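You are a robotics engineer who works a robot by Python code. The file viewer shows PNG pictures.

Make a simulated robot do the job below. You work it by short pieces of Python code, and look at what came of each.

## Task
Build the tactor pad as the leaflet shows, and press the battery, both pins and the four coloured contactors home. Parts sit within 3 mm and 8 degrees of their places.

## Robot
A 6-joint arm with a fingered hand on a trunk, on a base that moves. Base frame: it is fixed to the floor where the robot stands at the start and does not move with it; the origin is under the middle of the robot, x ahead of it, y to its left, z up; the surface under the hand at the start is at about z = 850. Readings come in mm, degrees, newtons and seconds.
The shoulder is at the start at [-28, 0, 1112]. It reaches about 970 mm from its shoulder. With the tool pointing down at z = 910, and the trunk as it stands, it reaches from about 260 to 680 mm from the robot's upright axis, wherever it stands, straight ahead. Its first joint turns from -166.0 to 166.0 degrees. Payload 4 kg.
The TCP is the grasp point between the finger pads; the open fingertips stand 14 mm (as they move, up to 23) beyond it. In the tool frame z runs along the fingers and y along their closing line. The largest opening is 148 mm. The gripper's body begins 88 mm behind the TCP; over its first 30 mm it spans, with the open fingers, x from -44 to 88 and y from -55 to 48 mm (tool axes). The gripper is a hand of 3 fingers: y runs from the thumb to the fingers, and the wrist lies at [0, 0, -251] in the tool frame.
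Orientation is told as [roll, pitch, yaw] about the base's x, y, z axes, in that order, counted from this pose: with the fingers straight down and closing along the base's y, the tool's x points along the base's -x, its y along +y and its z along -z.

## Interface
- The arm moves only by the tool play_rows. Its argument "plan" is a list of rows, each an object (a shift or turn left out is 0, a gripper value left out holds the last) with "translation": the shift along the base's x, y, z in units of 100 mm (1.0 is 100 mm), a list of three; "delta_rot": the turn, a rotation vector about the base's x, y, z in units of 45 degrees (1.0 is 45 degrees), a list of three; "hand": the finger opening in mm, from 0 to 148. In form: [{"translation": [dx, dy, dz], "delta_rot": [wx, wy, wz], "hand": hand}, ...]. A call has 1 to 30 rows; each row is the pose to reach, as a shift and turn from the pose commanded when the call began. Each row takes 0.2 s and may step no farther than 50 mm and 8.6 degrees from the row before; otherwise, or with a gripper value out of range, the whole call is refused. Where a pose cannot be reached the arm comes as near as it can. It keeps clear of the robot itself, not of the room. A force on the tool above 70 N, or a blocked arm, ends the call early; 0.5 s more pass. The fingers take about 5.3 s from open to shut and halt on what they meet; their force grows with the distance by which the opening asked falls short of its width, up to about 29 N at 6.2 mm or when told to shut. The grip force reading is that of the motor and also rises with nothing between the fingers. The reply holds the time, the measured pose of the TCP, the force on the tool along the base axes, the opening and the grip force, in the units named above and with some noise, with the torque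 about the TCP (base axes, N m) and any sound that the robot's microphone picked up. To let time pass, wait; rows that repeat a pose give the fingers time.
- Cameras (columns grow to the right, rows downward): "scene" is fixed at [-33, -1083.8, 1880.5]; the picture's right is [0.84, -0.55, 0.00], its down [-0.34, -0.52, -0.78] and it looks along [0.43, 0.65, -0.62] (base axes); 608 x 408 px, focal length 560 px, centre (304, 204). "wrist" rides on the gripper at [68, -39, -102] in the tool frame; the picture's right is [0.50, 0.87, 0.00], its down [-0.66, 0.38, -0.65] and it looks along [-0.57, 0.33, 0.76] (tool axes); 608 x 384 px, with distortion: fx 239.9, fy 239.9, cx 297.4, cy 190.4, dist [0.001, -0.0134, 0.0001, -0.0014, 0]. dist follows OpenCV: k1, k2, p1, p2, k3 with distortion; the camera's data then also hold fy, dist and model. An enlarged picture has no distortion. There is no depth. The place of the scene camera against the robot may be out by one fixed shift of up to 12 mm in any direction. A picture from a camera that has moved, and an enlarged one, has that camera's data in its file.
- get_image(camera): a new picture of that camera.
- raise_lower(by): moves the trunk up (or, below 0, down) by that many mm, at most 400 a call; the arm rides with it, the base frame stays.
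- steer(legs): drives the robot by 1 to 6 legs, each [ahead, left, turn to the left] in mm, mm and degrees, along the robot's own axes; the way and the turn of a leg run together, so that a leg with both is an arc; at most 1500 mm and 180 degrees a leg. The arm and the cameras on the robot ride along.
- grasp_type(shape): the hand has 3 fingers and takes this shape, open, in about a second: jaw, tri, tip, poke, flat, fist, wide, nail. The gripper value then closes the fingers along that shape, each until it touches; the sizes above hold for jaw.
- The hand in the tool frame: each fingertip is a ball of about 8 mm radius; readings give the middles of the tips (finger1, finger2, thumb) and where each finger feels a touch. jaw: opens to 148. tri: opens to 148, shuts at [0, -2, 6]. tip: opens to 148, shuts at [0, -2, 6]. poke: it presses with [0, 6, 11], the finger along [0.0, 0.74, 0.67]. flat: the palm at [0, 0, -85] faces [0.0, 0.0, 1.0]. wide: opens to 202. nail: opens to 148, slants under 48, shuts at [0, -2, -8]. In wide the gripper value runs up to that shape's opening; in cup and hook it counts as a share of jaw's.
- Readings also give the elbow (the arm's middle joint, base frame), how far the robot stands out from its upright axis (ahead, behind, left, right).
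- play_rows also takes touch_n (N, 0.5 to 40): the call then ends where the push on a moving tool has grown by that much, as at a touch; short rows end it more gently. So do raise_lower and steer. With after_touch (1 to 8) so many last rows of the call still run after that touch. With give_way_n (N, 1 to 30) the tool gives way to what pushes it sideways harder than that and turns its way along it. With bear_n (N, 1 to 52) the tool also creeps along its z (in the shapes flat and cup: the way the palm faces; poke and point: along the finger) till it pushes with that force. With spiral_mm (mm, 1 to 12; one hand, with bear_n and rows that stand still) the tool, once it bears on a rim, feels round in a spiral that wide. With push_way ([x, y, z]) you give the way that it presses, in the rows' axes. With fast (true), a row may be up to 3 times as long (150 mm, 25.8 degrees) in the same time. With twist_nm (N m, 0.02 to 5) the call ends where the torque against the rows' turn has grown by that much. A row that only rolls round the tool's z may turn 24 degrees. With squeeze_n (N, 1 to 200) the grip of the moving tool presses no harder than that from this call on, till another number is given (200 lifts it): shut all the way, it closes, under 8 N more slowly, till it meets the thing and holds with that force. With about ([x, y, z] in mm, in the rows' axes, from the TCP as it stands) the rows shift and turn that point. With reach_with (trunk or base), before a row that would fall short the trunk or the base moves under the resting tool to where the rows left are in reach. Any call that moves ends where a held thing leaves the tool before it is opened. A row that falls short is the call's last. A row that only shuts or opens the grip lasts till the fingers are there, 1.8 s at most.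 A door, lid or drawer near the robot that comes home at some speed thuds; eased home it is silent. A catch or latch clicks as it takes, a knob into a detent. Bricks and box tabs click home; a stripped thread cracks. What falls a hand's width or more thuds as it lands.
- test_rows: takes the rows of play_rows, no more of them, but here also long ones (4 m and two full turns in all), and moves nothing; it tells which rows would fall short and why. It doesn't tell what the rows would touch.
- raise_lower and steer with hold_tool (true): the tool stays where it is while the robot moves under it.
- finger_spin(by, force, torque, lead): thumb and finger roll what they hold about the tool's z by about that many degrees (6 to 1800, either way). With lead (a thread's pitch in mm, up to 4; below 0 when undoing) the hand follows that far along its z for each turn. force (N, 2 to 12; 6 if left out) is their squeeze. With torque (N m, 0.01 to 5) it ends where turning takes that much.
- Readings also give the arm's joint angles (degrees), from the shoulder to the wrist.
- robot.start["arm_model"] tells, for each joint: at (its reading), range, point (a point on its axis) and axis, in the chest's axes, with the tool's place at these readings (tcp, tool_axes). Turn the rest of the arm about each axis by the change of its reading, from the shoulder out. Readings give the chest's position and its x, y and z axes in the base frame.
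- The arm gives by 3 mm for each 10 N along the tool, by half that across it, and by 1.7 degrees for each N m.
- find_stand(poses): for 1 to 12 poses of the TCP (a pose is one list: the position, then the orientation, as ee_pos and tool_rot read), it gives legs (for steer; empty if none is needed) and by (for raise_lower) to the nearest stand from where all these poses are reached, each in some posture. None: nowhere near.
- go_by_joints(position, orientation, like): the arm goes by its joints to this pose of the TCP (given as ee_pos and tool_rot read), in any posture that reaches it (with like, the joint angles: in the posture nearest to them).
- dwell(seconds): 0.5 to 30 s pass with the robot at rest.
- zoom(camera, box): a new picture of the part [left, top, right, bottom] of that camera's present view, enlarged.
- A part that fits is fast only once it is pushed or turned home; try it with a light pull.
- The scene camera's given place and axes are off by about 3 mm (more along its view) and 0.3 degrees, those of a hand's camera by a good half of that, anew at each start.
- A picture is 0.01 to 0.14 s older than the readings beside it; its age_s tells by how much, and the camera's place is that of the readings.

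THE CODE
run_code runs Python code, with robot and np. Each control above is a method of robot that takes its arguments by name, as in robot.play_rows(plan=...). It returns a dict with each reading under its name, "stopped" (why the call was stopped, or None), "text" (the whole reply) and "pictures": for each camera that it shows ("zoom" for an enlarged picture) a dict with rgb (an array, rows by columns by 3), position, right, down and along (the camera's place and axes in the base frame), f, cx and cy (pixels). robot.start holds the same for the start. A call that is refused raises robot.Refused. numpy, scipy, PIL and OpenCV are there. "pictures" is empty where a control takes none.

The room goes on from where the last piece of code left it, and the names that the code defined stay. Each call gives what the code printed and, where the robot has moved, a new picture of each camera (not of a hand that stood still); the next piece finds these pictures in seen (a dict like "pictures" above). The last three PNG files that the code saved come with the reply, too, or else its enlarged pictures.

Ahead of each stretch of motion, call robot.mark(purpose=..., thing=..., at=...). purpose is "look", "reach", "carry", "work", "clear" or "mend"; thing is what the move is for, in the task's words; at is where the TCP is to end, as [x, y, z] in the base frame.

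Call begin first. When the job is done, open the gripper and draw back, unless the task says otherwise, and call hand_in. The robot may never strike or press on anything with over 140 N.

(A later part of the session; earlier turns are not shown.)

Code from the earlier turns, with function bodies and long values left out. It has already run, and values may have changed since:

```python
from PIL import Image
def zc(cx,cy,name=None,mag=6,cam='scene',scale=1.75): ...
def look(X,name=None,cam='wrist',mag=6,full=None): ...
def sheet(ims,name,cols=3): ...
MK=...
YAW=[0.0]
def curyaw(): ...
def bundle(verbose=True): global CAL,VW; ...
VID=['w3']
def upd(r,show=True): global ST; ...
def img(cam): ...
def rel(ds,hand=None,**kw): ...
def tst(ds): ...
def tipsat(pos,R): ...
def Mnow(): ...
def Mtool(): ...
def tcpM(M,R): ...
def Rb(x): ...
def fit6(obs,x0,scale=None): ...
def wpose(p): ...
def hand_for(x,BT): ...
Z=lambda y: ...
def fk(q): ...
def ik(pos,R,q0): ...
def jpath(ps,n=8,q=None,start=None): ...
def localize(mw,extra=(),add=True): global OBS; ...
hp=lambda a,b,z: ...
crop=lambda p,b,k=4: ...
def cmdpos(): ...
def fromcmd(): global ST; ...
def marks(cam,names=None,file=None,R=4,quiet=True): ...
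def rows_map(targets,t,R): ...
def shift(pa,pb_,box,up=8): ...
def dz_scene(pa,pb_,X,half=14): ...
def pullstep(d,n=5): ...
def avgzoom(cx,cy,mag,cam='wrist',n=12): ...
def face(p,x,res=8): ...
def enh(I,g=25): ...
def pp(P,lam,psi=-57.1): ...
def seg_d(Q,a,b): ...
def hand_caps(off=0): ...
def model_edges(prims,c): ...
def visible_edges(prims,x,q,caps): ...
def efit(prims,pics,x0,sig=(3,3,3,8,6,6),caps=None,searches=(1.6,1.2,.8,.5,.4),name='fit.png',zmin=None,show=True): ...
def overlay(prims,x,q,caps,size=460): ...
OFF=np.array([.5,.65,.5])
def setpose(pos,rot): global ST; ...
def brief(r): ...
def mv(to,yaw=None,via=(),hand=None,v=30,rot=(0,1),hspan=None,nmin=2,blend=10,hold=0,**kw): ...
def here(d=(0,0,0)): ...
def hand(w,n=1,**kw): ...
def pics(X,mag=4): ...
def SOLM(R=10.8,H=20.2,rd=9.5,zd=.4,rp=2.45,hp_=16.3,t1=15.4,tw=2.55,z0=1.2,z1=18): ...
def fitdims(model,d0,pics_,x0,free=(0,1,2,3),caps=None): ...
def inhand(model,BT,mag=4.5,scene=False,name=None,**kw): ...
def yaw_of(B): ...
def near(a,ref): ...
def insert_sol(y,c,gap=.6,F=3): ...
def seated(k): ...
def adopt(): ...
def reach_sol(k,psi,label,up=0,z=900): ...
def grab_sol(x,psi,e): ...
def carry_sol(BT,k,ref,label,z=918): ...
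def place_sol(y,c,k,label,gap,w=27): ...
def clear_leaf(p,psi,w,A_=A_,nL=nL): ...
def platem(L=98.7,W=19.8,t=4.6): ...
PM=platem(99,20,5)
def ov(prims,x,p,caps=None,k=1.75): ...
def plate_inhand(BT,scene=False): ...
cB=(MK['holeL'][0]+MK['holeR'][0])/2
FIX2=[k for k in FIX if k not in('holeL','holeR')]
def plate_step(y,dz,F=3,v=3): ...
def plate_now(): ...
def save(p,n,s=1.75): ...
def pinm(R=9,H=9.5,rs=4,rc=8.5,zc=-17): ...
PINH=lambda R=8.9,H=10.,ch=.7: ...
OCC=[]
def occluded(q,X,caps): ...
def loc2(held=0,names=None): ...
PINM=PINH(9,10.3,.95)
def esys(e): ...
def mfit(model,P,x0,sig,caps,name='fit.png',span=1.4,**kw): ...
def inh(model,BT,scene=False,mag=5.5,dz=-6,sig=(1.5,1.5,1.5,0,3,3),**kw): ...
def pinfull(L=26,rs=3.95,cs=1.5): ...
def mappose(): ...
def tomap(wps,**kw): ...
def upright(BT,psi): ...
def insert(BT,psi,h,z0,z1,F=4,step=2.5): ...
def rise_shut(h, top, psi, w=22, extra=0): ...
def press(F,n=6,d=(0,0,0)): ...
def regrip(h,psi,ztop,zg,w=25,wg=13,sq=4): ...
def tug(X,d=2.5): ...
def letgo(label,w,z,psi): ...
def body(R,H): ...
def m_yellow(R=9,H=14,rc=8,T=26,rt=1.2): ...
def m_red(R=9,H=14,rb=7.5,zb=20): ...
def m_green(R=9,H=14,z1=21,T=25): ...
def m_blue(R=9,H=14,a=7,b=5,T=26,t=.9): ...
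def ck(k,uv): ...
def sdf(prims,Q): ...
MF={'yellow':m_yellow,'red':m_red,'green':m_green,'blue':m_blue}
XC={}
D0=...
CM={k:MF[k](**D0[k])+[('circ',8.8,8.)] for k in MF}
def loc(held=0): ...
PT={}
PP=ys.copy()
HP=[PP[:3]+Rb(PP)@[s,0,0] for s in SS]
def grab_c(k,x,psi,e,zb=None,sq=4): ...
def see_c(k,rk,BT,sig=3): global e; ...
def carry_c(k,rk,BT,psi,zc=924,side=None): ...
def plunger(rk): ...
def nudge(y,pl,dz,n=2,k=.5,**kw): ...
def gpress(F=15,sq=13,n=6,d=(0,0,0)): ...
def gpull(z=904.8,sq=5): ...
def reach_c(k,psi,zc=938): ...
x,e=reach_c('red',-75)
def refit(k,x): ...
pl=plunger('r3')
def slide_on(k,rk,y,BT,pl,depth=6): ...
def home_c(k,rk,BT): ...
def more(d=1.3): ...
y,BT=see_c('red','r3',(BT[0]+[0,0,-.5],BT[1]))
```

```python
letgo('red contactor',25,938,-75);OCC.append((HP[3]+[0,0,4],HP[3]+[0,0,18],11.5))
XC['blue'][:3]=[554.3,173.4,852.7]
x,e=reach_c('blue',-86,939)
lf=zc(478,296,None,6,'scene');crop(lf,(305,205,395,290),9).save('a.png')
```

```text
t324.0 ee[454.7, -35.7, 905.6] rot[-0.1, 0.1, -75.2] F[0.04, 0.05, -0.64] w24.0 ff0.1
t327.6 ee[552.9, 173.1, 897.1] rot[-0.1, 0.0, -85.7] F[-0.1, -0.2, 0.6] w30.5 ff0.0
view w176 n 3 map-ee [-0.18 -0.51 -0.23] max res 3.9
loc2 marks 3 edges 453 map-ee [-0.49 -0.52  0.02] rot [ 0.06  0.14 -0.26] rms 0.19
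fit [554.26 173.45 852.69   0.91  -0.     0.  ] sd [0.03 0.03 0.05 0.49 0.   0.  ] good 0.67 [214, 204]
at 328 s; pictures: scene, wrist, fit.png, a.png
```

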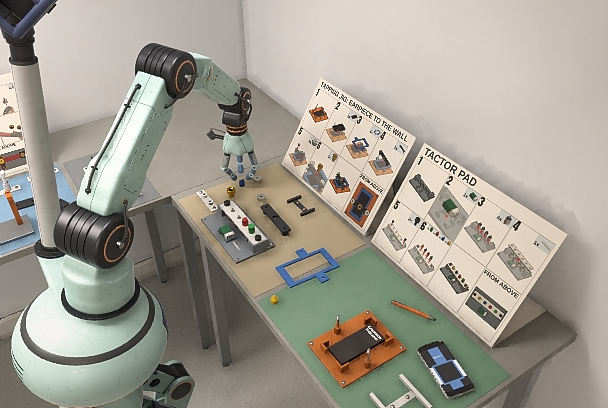

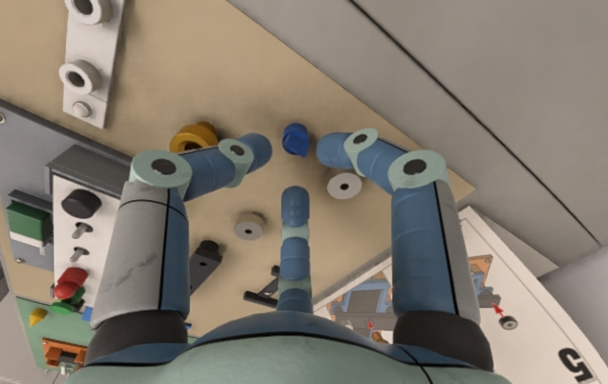

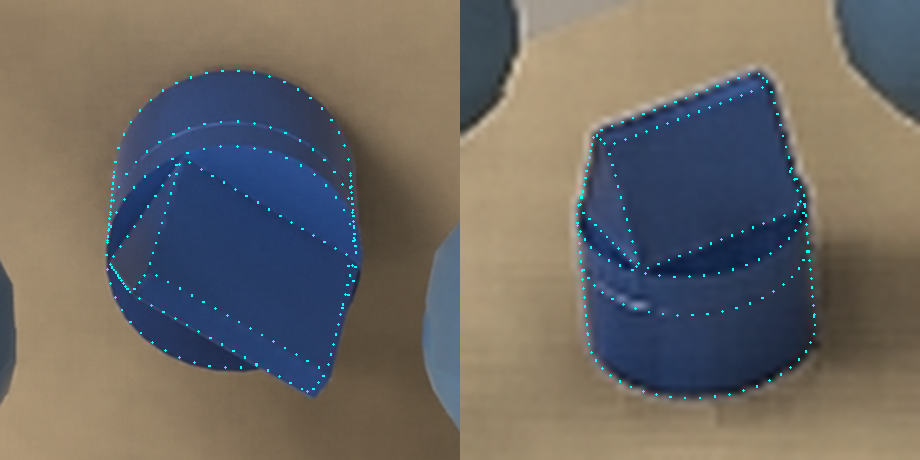

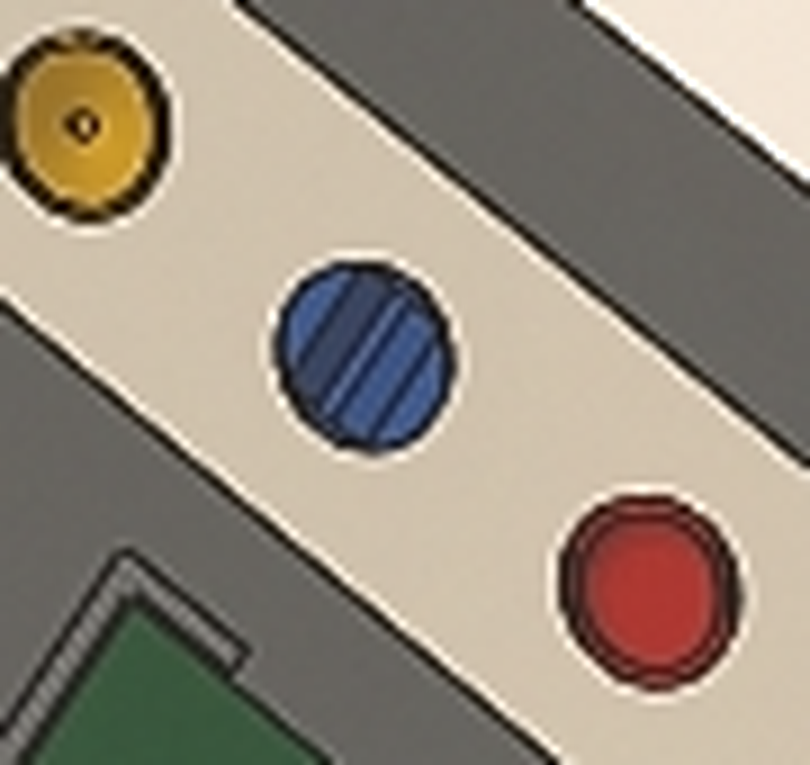

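```python
D0['blue'].update(R=8.9,H=11.85,T=21.7);x=refit('blue',x)
BT,r=grab_c('blue',x,-86,e,852.5)
assert r['finger_force']>2 and BT[0][2]>-16.5 and efit.good>.5
psi=.35-yaw_of(BT);print(psi);assert -94<psi<-78
y,BT=carry_c('blue','r2',(np.array([*BT[0][:2]*.7,-15.]),BT[1]),psi,zc=926);pl=plunger('r2')
```

```text
[554.46 173.55 852.59   0.71  -0.     0.  ] {'R': np.float64(9.0), 'H': np.float64(11.8), 'a': np.float64(7.35), 'b': np.float64(4.9), 'T': np.float64(21.8), 't': np.float64(1.05)}
  e [-0.49 -0.52  0.02] cmd-based [0.3  0.33 0.02]
t329.1 ee[555.4, 174.2, 866.4] rot[-0.1, 0.0, -85.7] F[0.0, -0.3, -0.1] w30.7 ff0.0 touch: [-, [-18.8, 11.1, 15.2], -]
t330.4 ee[555.3, 174.2, 866.2] rot[-0.1, 0.0, -85.7] F[-0.15, 0.05, 0.38] w17.8 ff3.9 touch: [[8.3, 4.7, 5.3], [-8.2, 3.9, 4.9], [0.0, -9.2, 6.5]]
fit [554.71 173.74 852.78  -2.81  -1.79  -1.34] sd [0.17 0.2  0.38 0.52 0.41 0.36] good 0.93 [119]
  in hand [ -0.28   0.46 -14.7 ] [-1.34 -1.79 83.19]
-82.84466612338372
t333.8 ee[454.6, 2.5, 916.1] rot[0.0, -0.2, -83.1] F[0.1, -0.1, -1.5] w17.2 ff3.5 touch: [[8.0, 3.8, 6.3], [-7.9, 3.5, 5.6], [0.4, -8.4, 5.7]]
view w179 n 4 map-ee [-0.78 -0.58 -0.25] max res 4.7
loc2 marks 4 edges 292 map-ee [ 0.07 -0.33 -2.05] rot [-0.35 -0.43  0.16] rms 0.98
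fit [455.19   3.32 900.75  -1.45  -1.68  -0.92] sd [0.13 0.15 0.05 0.46 0.41 0.42] good 0.74 [115, 109]
  in hand [ -0.88  -0.2  -13.64] [-0.51 -1.65 81.78]
bottom-plunger [-0.52  0.18  3.3 ]
fit [455.64   3.12 897.45   0.    -0.    -0.  ] sd [0.25 0.51 0.   0.   0.   0.  ] good 0.50 [10, 10]
plunger moved [-0.07 -0.02 -0.  ]
at 334 s; pictures: scene, wrist, fit.png, b.png
```

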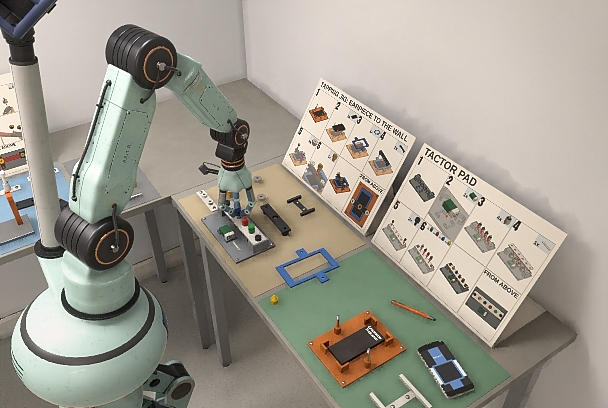

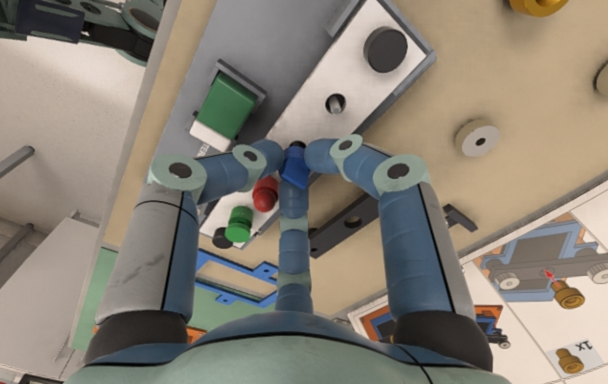

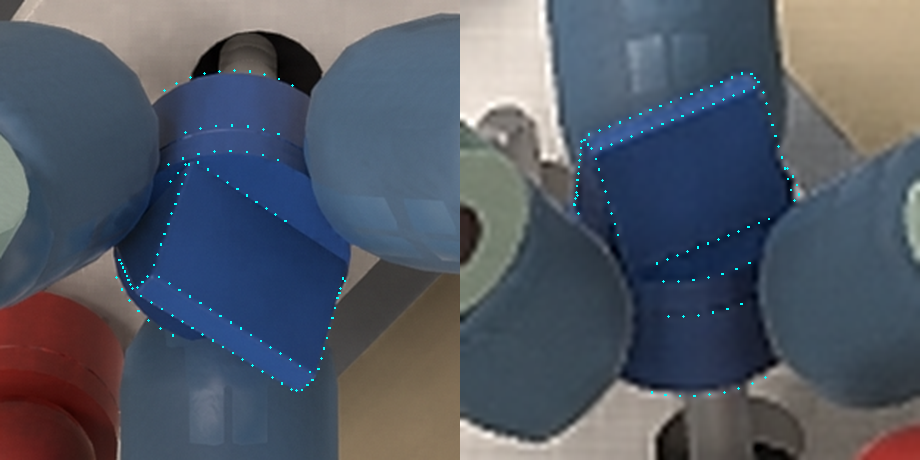

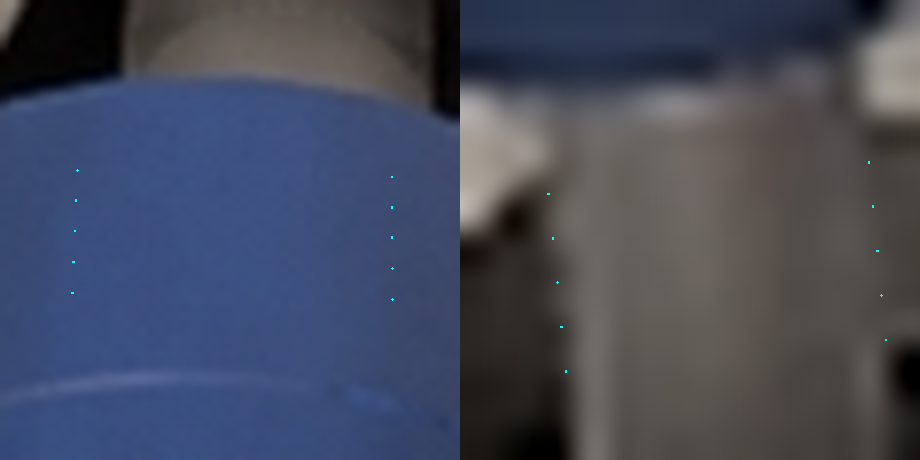

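```python
def plate_marks(idx): return [('line',(a,s*20,0),(a+29.6,s*20,0)) for s in(1,-1) for a in np.arange(-74,73,29.6)]+[PM[1+i] for i in idx]+[('box',(0,0,-3),(.01,.01,-2.99))]
PMT=plate_marks([1,2])
y,BT=see_c('blue','r2',(np.array([*BT[0][:2],-14.5]),BT[1]))
PLS=[('cyl',2.55,-13.5,-7)];pl=plunger('r2')
```

```text
view w179 n 4 map-ee [-0.72 -0.54 -0.26] max res 5.1
loc2 marks 4 edges 188 map-ee [ 0.53 -0.8  -3.24] rot [-0.53 -0.42  0.14] rms 1.44
fit [455.96   2.59 899.21  -0.93  -2.17  -1.09] sd [0.14 0.13 0.07 0.5  0.43 0.38] good 0.61 [114, 103]
  in hand [ -0.62   0.06 -13.99] [-0.53 -2.03 82.28]
bottom-plunger [ 0.25 -0.55  1.76]
fit [456.02   3.81 897.45   0.    -0.     0.  ] sd [0.08 0.15 0.   0.   0.   0.  ] good 0.64 [14, 14]
plunger moved [0.31 0.67 0.  ]
at 334 s; pictures: fit.png, b.png
```

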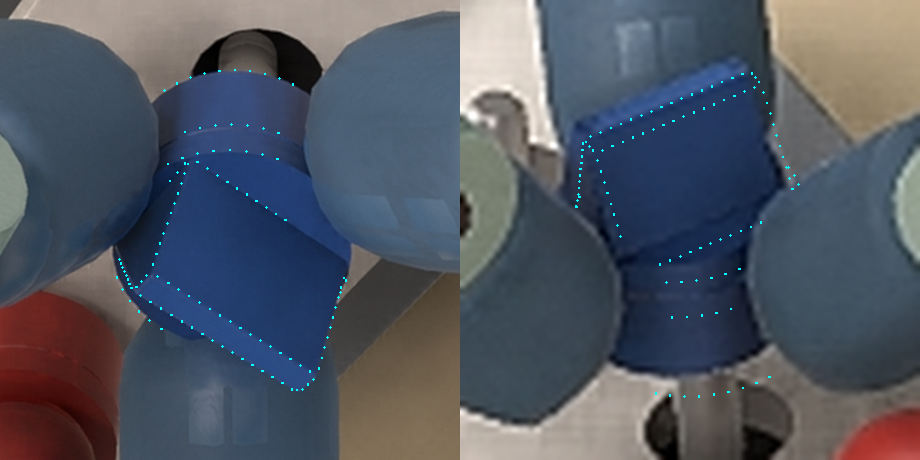

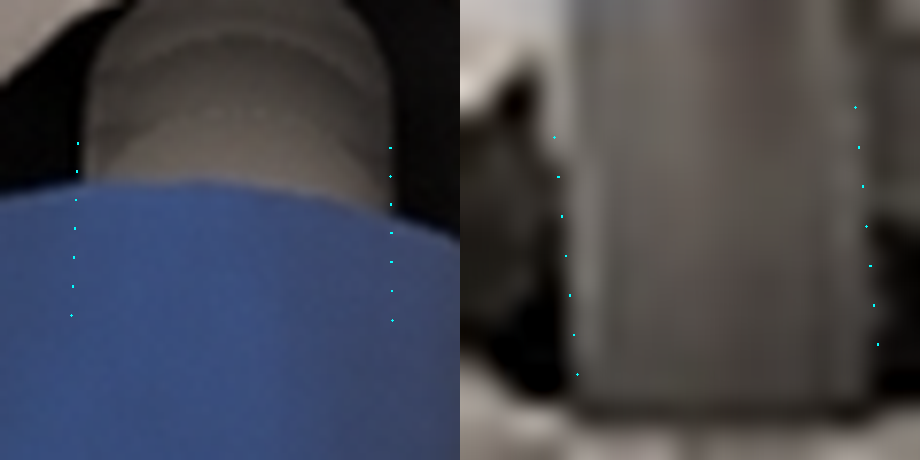

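```python
VW.pop(VID[0],None);e=localize(marks('wrist',FIX2),add=False)
full=img('wrist');P=[look(PP[:3]+Rb(PP)@[s,0,0],mag=3.2,full=full) for s in(-50,60)]
sheet([ov(PM,PP,p,hand_caps(e),1.4) for p in P],'a.png',2)
y,BT=inh(CM['blue'],(np.array([*BT[0][:2],-14.3]),BT[1]),True,dz=5,mag=5,sig=(1.5,1.5,1.5,4,3,3));print(y[:3]-PT['r2']);pl=plunger('r2')
```

```text
view w179 n 4 map-ee [-0.8  -0.59 -0.24] max res 4.5
fit [454.79   2.74 901.61  -0.63  -1.86   0.05] sd [0.11 0.11 0.05 0.46 0.38 0.34] good 0.81 [113, 99]
  in hand [ -0.43   0.26 -14.6 ] [ 0.14 -1.94 82.35]
[-0.92 -0.39  4.16]
fit [455.57   3.   897.45   0.     0.     0.  ] sd [0.08 0.14 0.   0.   0.   0.  ] good 0.68 [14, 14]
plunger moved [-0.14 -0.14  0.  ]
at 334 s; pictures: a.png, fit.png, b.png
```

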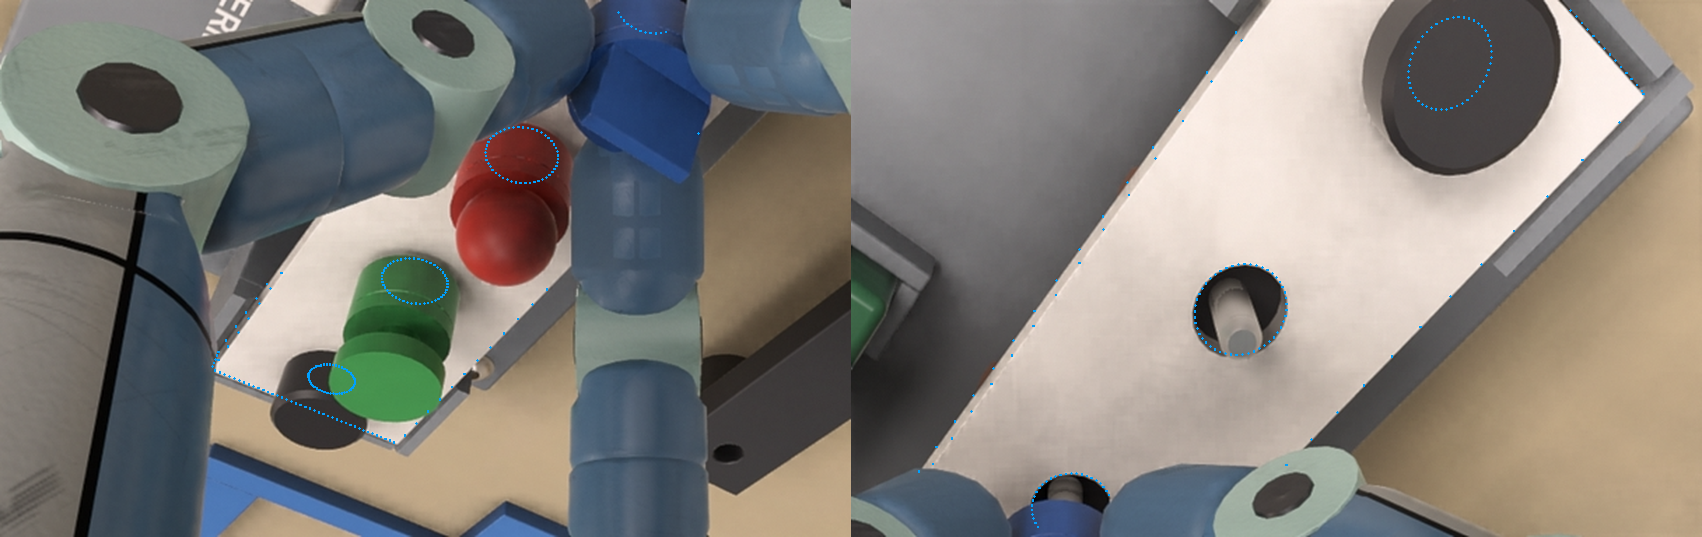

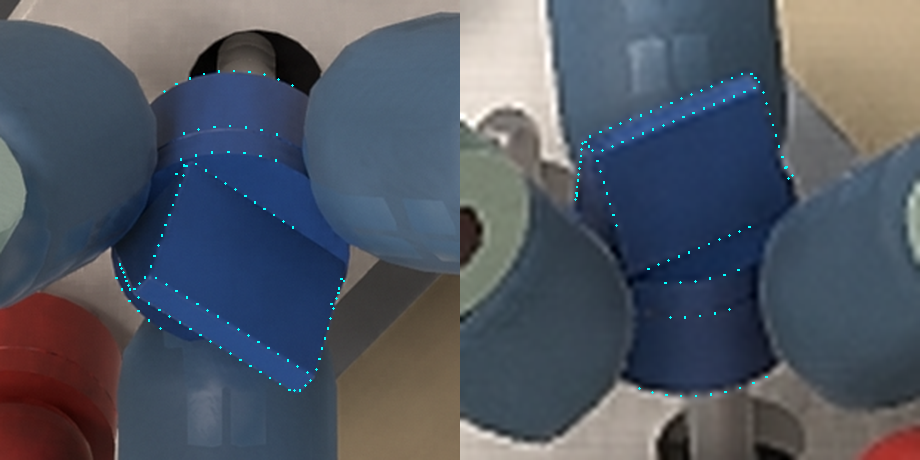

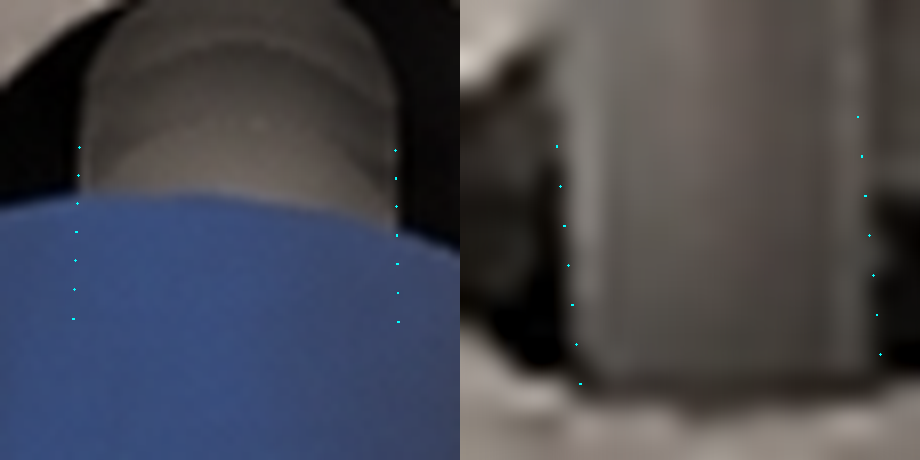

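```python
def loc(held=0):
    VW.pop(VID[0],None);return localize(marks('wrist',FIX2),add=False)
y,BT=slide_on('blue','r2',y,BT,(pl+PT['r2'])/2)
```

```text
lag [1.21 1.35 0.07] shift [ 0.24 -0.35]
t335.2 ee[454.3, 2.1, 906.4] rot[0.0, -0.2, -83.1] F[0.1, 0.3, 0.4] w17.2 ff4.0 touch: [[7.7, 3.8, 6.1], [-8.3, 4.3, 6.0], [0.3, -9.4, 5.4]]
view w180 n 3 map-ee [-0.76 -1.86  0.7 ] max res 1.8
fit [455.38   1.88 892.34  -0.56  -2.07  -0.04] sd [0.11 0.11 0.05 0.47 0.36 0.33] good 0.85 [113, 103]
  in hand [ -0.44   0.29 -14.48] [-0.03 -2.07 82.32]
bottom-plunger [-0.33 -1.26 -5.11]
at 335 s; pictures: scene, wrist, fit.png
```

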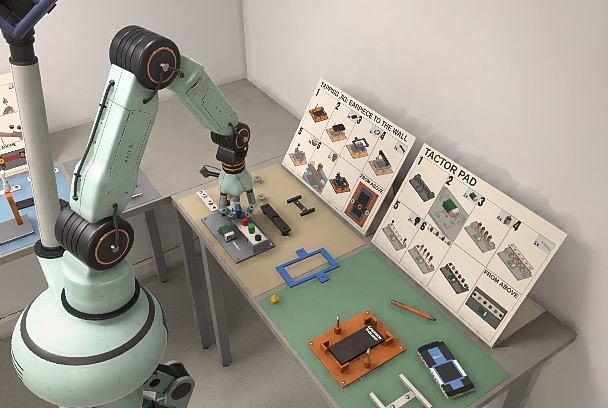

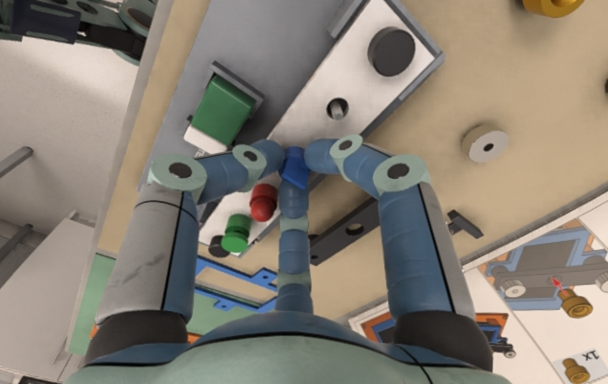

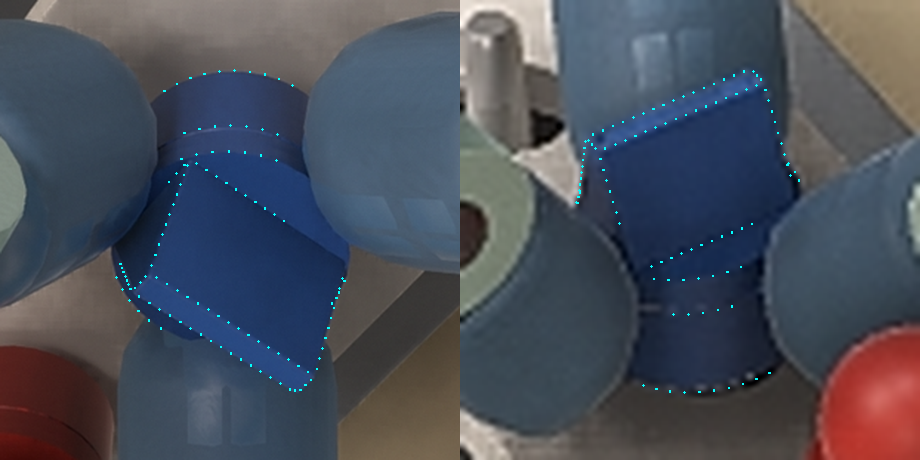

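```python
def home_c(k,rk,BT,d=(0,0,0),up=.9):
    robot.mark(purpose='work',thing=k+' contactor',at=[*PT[rk][:2],904]);z0=BT[0][2]
    r=gpress(d=d);y,B=see_c(k,rk,(BT[0]+[0,0,2.8],BT[1]))
    if 'snap' not in r['text']: print('NO SNAP');return y,B
    r=gpull(889.4-z0+up);return see_c(k,rk,(BT[0]+[0,0,-.3],B[1]))
y,BT=home_c('blue','r2',BT)
```

```text
t337.2 ee[455.0, 2.9, 900.1] rot[0.0, -0.2, -83.1] F[-0.8, 0.16, 14.42] w17.5 ff12.7 touch: [[7.9, 5.6, 4.0], [-8.2, 5.1, 6.3], [-0.1, -10.7, 7.7]] heard: snap
[-0.8, -0.1, 12.7] [[12.6, 7.2, 4.6], [-11.7, 5.9, 5.4], [0.9, -14.1, 4.6]]
view w181 n 4 map-ee [ 0.68 -0.59  1.2 ] max res 1.6
fit [456.14   2.58 889.38  -1.4   -1.02  -0.13] sd [0.12 0.12 0.05 0.42 0.39 0.36] good 0.85 [117, 105]
  in hand [ -0.26   0.48 -11.92] [ 0.07 -0.99 81.7 ]
bottom-plunger [ 0.43 -0.55 -8.07]
dz 8.331913814256382
t338.5 ee[456.2, 2.1, 905.8] rot[0.0, -0.2, -83.1] F[-0.3, -0.58, -2.45] w15.8 ff5.4 touch: [[7.8, 3.7, 6.1], [-8.3, 4.3, 5.9], [0.4, -8.5, 6.4]]
view w182 n 4 map-ee [-0.04  0.44  0.64] max res 2.9
fit [456.02   3.25 889.99  -0.35  -0.62  -0.52] sd [0.11 0.11 0.05 0.46 0.36 0.34] good 0.85 [116, 108]
  in hand [ -0.35   0.05 -15.18] [-0.38 -0.62 82.68]
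bottom-plunger [ 0.31  0.11 -7.46]
at 339 s; pictures: scene, wrist, fit.png
```

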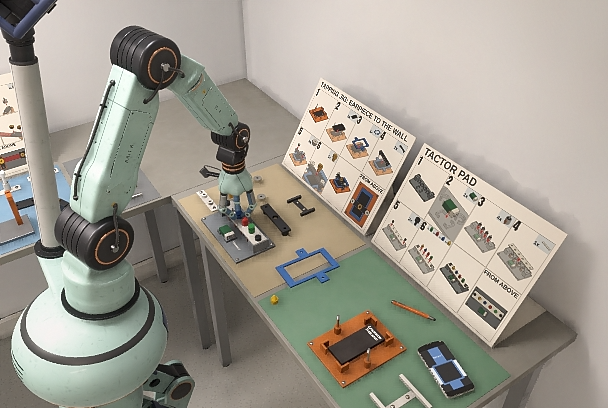

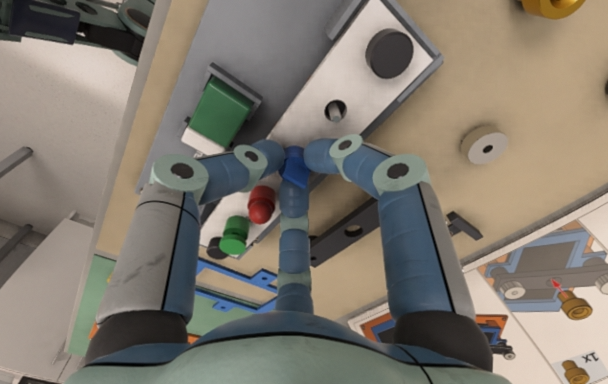

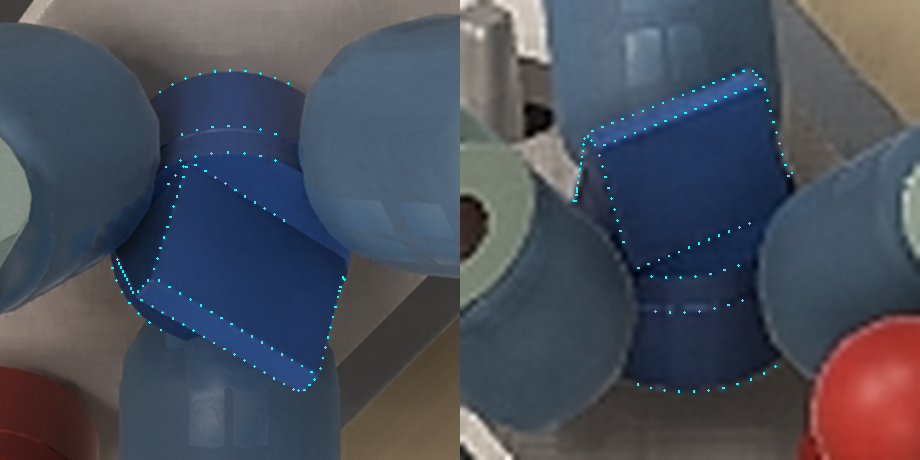

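```python
letgo('blue contactor',24,941,curyaw())
XC['yellow'][:3]=[396.45,-285.2,852.6]
try: x,e=reach_c('yellow',-90,941)
except Exception as ex: print(repr(ex))
```

```text
t339.7 ee[456.7, 2.7, 905.1] rot[0.0, -0.2, -83.1] F[0.01, -0.42, -0.57] w23.3 ff0.0
t343.8 ee[396.1, -286.6, 897.0] rot[-0.2, 0.2, -89.7] F[-1.1, -0.1, -0.2] w30.4 ff0.1
view w184 n 1 map-ee [-0.76  0.08 -0.95] max res 1.1
fit [ 396.75 -284.54  851.66    0.      0.      0.  ] sd [0.03 0.03 0.04 0.   0.   0.  ] good 0.75 [247, 236]
at 344 s; pictures: scene, wrist, fit.png
```

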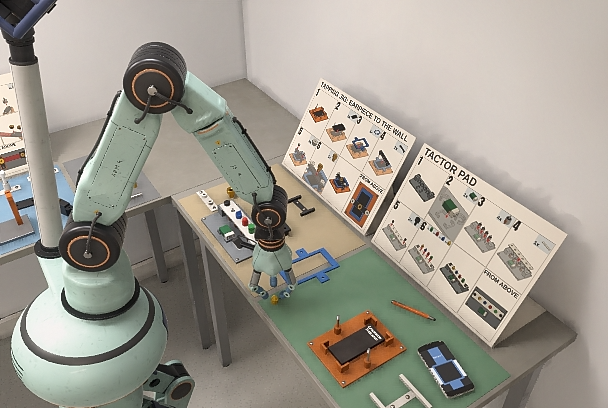

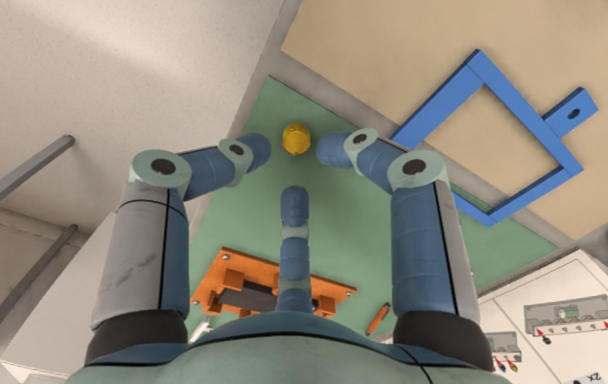

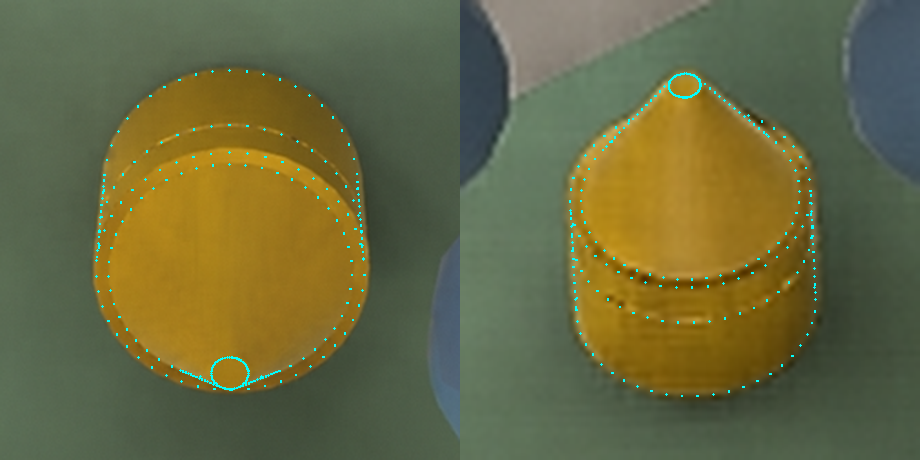

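```python
D0['yellow'].update(R=9.,rc=8.1,T=23.8);CM['yellow']=MF['yellow'](**D0['yellow'])+[('circ',9,8.2)]
x=mfit(CM['yellow'],pics(x[:3]+[0,0,10],5.5),x,(1.5,1.5,1,0,0,0),hand_caps(e),name=None,span=.7);x=refit('yellow',x)
BT,r=grab_c('yellow',x,-90,e,(x[2]+852.5)/2)
assert r['finger_force']>2 and BT[0][2]>-16.2 and efit.good>.5
y,BT=carry_c('yellow','r1',(np.array([*BT[0][:2]*.7,-15.]),BT[1]),-90,zc=937);pl=plunger('r1')
```

```text
fit [ 396.79 -284.48  851.63    0.      0.      0.  ] sd [0.02 0.02 0.04 0.   0.   0.  ] good 0.88 [247, 235]
[ 396.74 -284.48  851.78    0.      0.      0.  ] {'R': np.float64(9.05), 'H': np.float64(11.7), 'rc': np.float64(8.05), 'T': np.float64(23.65), 'rt': np.float64(1.25)}
  e [-0.76  0.08 -0.95] cmd-based [ 0.   -0.12 -0.23]
t345.3 ee[396.2, -284.5, 867.8] rot[-0.2, 0.2, -89.6] F[0.1, 0.3, 0.2] w30.4 ff0.0
t346.4 ee[396.3, -284.6, 868.0] rot[-0.1, 0.1, -89.7] F[-0.41, 0.05, 0.07] w17.2 ff3.7 touch: [[7.4, 4.4, 6.2], [-7.0, 3.5, 6.0], [-0.5, -9.6, 6.2]]
fit [ 397.08 -284.09  852.36    0.     -1.31    0.21] sd [0.13 0.21 0.33 0.   0.31 0.3 ] good 0.97 [127]
  in hand [ -0.57   0.25 -15.38] [ 0.21 -1.31 90.  ]
t351.3 ee[454.6, 38.0, 916.8] rot[-0.1, 0.1, -89.7] F[0.4, 0.6, -0.6] w17.1 ff4.0 touch: [[8.1, 4.4, 6.8], [-7.4, 4.5, 7.6], [0.0, -8.3, 6.0]]
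view w187 n 3 map-ee [-1.28 -0.23 -0.31] max res 5.4
fit [454.5   39.01 901.09   0.24   1.51  -0.92] sd [0.1  0.09 0.05 0.   0.29 0.27] good 0.83 [130, 115]
  in hand [ -0.81   0.14 -15.05] [-0.97  1.56 90.  ]
bottom-plunger [-1.31  0.19  3.64]
fit [455.85  39.11 897.45  -0.     0.     0.  ] sd [0.09 0.18 0.   0.   0.   0.  ] good 0.64 [14, 14]
plunger moved [0.04 0.29 0.  ]
at 351 s; pictures: scene, wrist, fit.png, b.png
```

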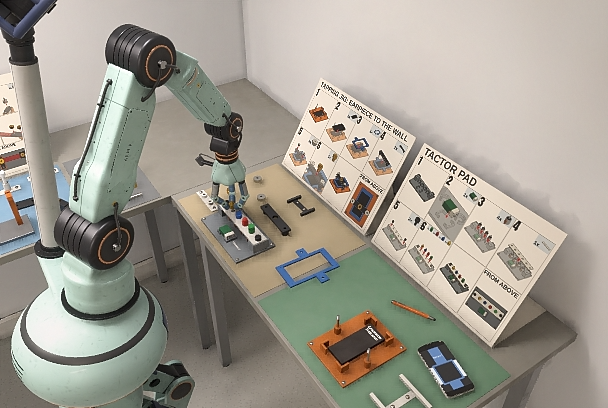

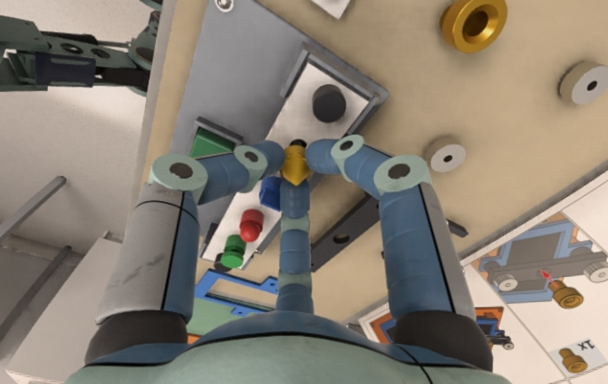

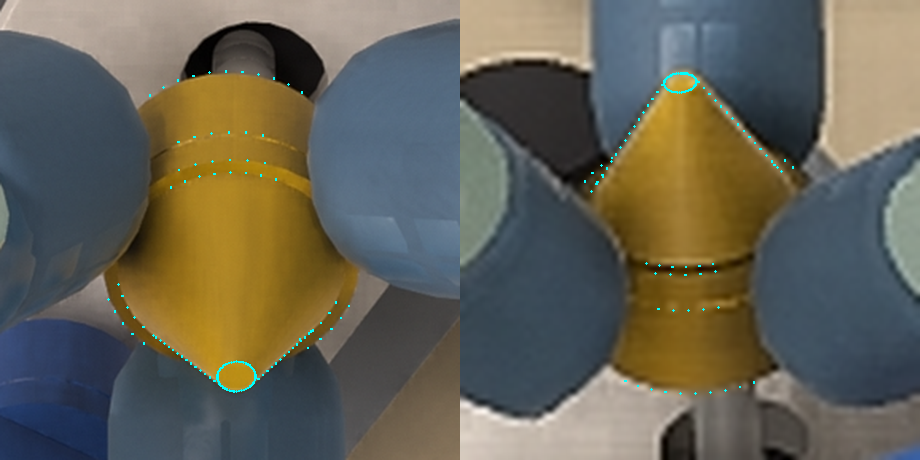

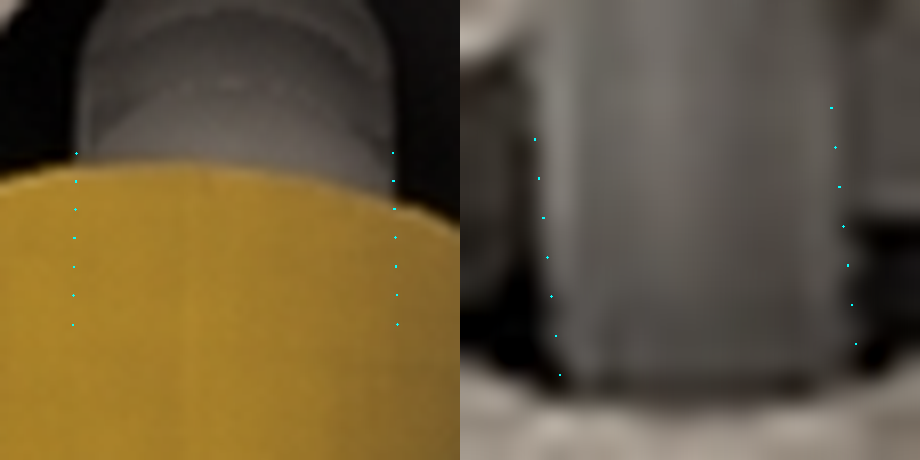

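```python
lag=cmdpos()+OFF-here(e);d=pl-y[:3]-.5*lag;dz=-(y[2]-PT['r1'][2]+6)-.7*lag[2];print(lag,d,dz)
zs=[-.8]+list(np.linspace(-.8,dz,5)[1:])+[dz]
r=upd(robot.play_rows(plan=[{'translation':[d[0]/100,d[1]/100,z/100],'delta_rot':[0,0,4/45]} for z in zs],touch_n=6),False);brief(r);setpose(cmdpos()+OFF,[0,0,-86]);YAW[0]=-86
y,BT=see_c('yellow','r1',BT)
```

```text
[1.35 0.28 0.53] [ 0.68 -0.05 -3.91] -10.0123592471478
t352.7 ee[455.5, 37.7, 906.3] rot[0.0, 0.1, -85.8] F[0.5, -0.2, 1.0] w16.4 ff3.4 touch: [[7.7, 4.6, 7.0], [-6.1, 5.2, 7.7], [1.5, -8.3, 6.7]]
view w188 n 5 map-ee [-0.62 -0.51 -0.7 ] max res 2.7
fit [455.17  39.07 890.65   4.08   2.65   1.4 ] sd [0.1  0.09 0.05 0.   0.31 0.29] good 0.83 [134, 129]
  in hand [ -1.36  -0.02 -15.12] [ 1.28  2.66 89.99]
bottom-plunger [-0.64  0.25 -6.8 ]
at 353 s; pictures: scene, wrist, fit.png
```

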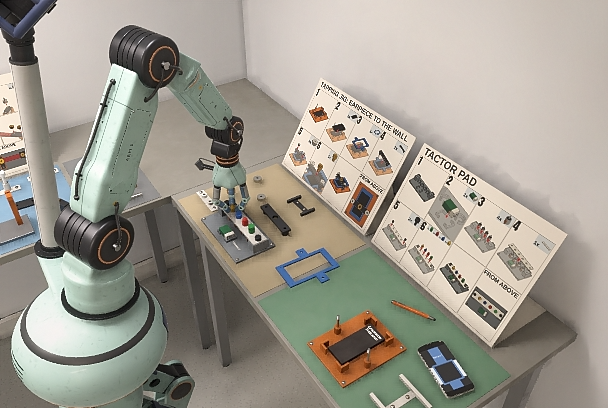

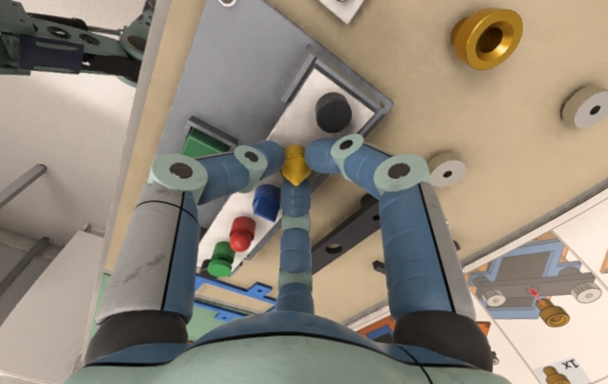

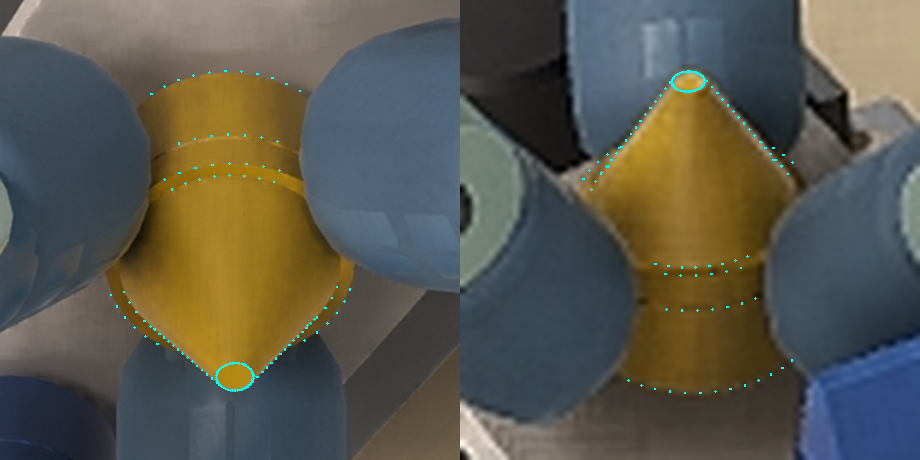

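```python
y,BT=home_c('yellow','r1',BT)
```

```text
t354.9 ee[456.5, 38.5, 900.9] rot[0.0, 0.2, -85.8] F[-0.02, -0.62, 14.15] w18.3 ff12.4 touch: [[8.3, 4.7, 4.4], [-6.0, 4.0, 4.5], [-0.3, -10.8, 6.3]] heard: snap
[-0.8, -0.3, 13.3] [[12.7, 8.2, 4.7], [-11.3, 7.0, 4.4], [-0.2, -13.8, 4.6]]
view w189 n 4 map-ee [-0.91 -0.43  0.17] max res 1.1
fit [455.64  39.08 889.58   4.16   0.29  -0.1 ] sd [0.09 0.09 0.04 0.   0.27 0.27] good 0.88 [139, 128]
  in hand [ -0.95   0.12 -11.5 ] [-0.32  0.29 90.  ]
bottom-plunger [-0.17  0.26 -7.87]
dz 9.023169704424276
t356.4 ee[455.6, 38.7, 903.2] rot[0.0, 0.1, -85.8] F[-0.11, -0.18, -0.27] w17.0 ff4.6 touch: [[7.9, 5.5, 6.3], [-7.5, 2.9, 5.3], [-0.8, -8.5, 6.0]]
view w190 n 5 map-ee [-0.52 -0.38 -0.5 ] max res 2.8
fit [455.63  38.79 889.9    4.11  -0.69  -0.16] sd [0.1  0.09 0.05 0.   0.3  0.28] good 0.81 [137, 125]
  in hand [ -0.53  -0.16 -14.44] [-0.27 -0.69 90.01]
bottom-plunger [-0.18 -0.03 -7.55]
at 356 s; pictures: scene, wrist, fit.png
```

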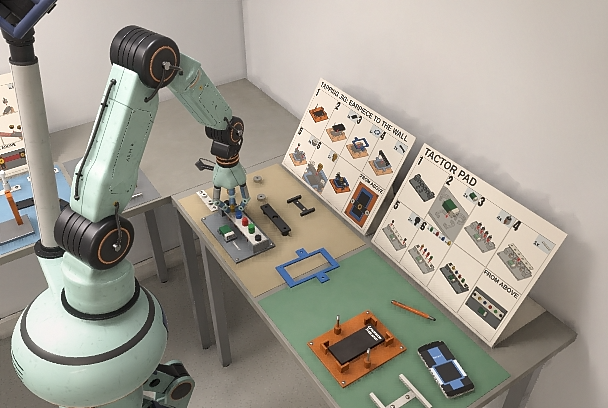

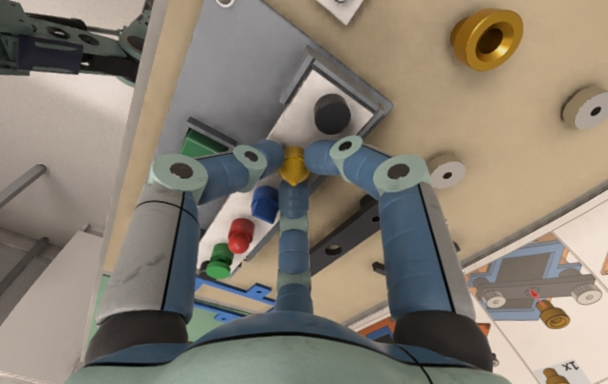

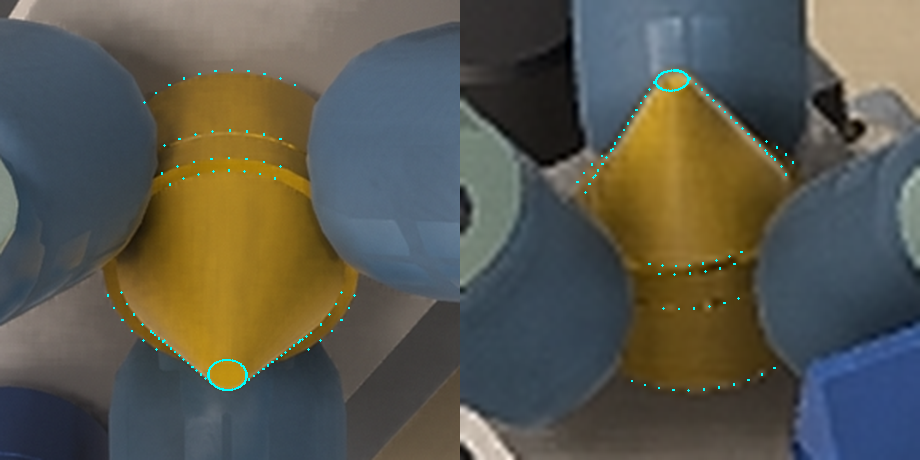

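```python
r=more(1.3);y,BT=see_c('yellow','r1',(BT[0]+[0,0,-.5],BT[1]))
```

```text
t357.3 ee[457.0, 37.9, 905.2] rot[0.0, 0.1, -85.8] F[0.01, 0.11, -1.33] w16.1 ff5.1 touch: [[7.3, 5.3, 6.0], [-8.5, 3.8, 5.9], [0.2, -9.0, 5.7]]
view w191 n 4 map-ee [-0.51 -0.45 -1.2 ] max res 2.5
fit [455.84  38.7  890.05   4.13  -0.1   -0.03] sd [0.09 0.09 0.05 0.   0.28 0.28] good 0.85 [137, 123]
  in hand [ -0.44  -0.02 -15.01] [-0.15 -0.11 90.  ]
bottom-plunger [ 0.03 -0.12 -7.4 ]
at 357 s; pictures: scene, wrist, fit.png
```

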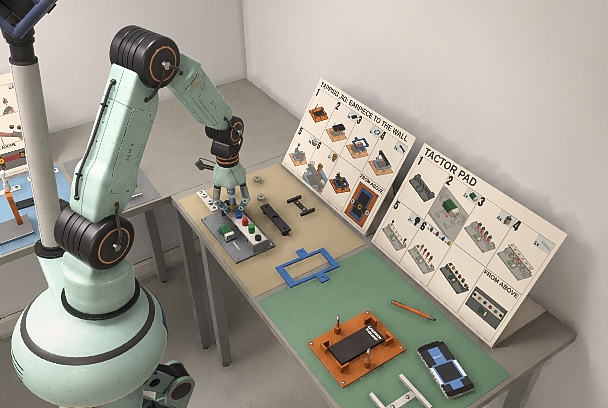

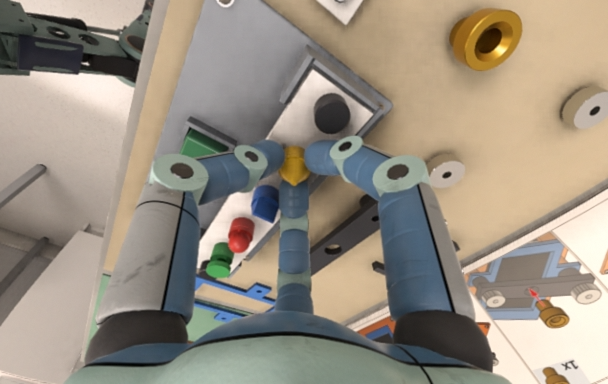

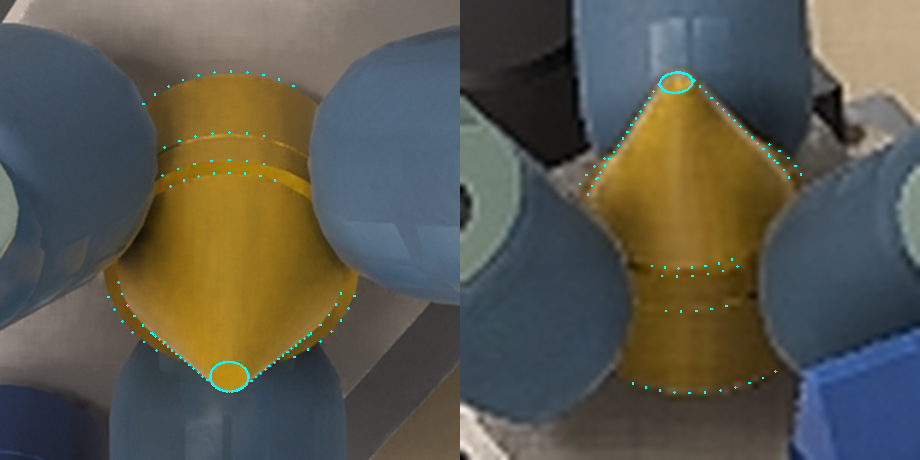

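```python
robot.mark(purpose='clear',thing='yellow contactor',at=[430,110,1020])
hand(22,squeeze_n=20);setpose(cmdpos()+OFF,[0,0,-86]);YAW[0]=-86
mv([430,110,1020],-86,via=[here([0,0,50])],hand=70,hspan=.5,v=16,blend=8,hold=2)
e=loc()
a=look(cB+[-10,0,5],'a.png','scene');b=look(cB+[-10,0,5],'b.png',mag=3)
for k,rk in(('yellow','r1'),('blue','r2'),('red','r3'),('green','r4')):
    c=MK[rk][0];yy=efit(CM[k],pics([c[0],c[1],898],6),[c[0],c[1],889.5,.4,0,0],(1,1,1,4 if k=='blue' else 0,2,2),hand_caps(e),name=None,show=False);print(k,yy-[c[0],c[1],889.5,.4,0,0],round(efit.good,2))
for k in('holeL','holeR'):
    c=MK[k][0];yy=efit(PINM,pics([c[0],c[1],893],6),[c[0],c[1],898.05,0,0,0],(1,1,1,0,2,2),hand_caps(e),name=None,show=False);print(k,yy-[c[0],c[1],898.05,0,0,0],round(efit.good,2))
s0=robot.start['pictures']['scene']['rgb'];s1=img('scene')['rgb']
sheet([Image.fromarray(np.asarray(s)[70:408,160:590]).resize((860,676),Image.LANCZOS) for s in(s0,s1)],'c.png',2)
```

```text
t358.4 ee[457.0, 37.9, 905.6] rot[0.0, 0.1, -85.8] F[0.09, -0.18, -0.48] w22.4 ff0.0
t361.6 ee[429.9, 111.8, 1019.2] rot[0.0, 0.1, -85.8] F[0.19, 0.18, 0.15] w69.8 ff0.0
view w193 n 4 map-ee [-0.46  0.82 -1.  ] max res 1.4
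yellow [ 0.17 -0.2  -0.09  0.   -0.55 -0.2 ] 0.73
blue [ 0.49  0.53 -0.35 -2.03 -0.47 -0.77] 0.78
red [ 0.26 -0.37 -0.25  0.   -0.01 -0.52] 0.8
green [-0.15 -0.39 -0.27  0.   -0.02 -0.36] 0.78
holeL [ 0.22  0.3   0.02  0.    0.58 -0.05] 0.73
holeR [ 0.1   0.2  -0.07  0.    0.34  0.03] 0.75
at 362 s; pictures: scene, wrist, a.png, b.png, c.png
```

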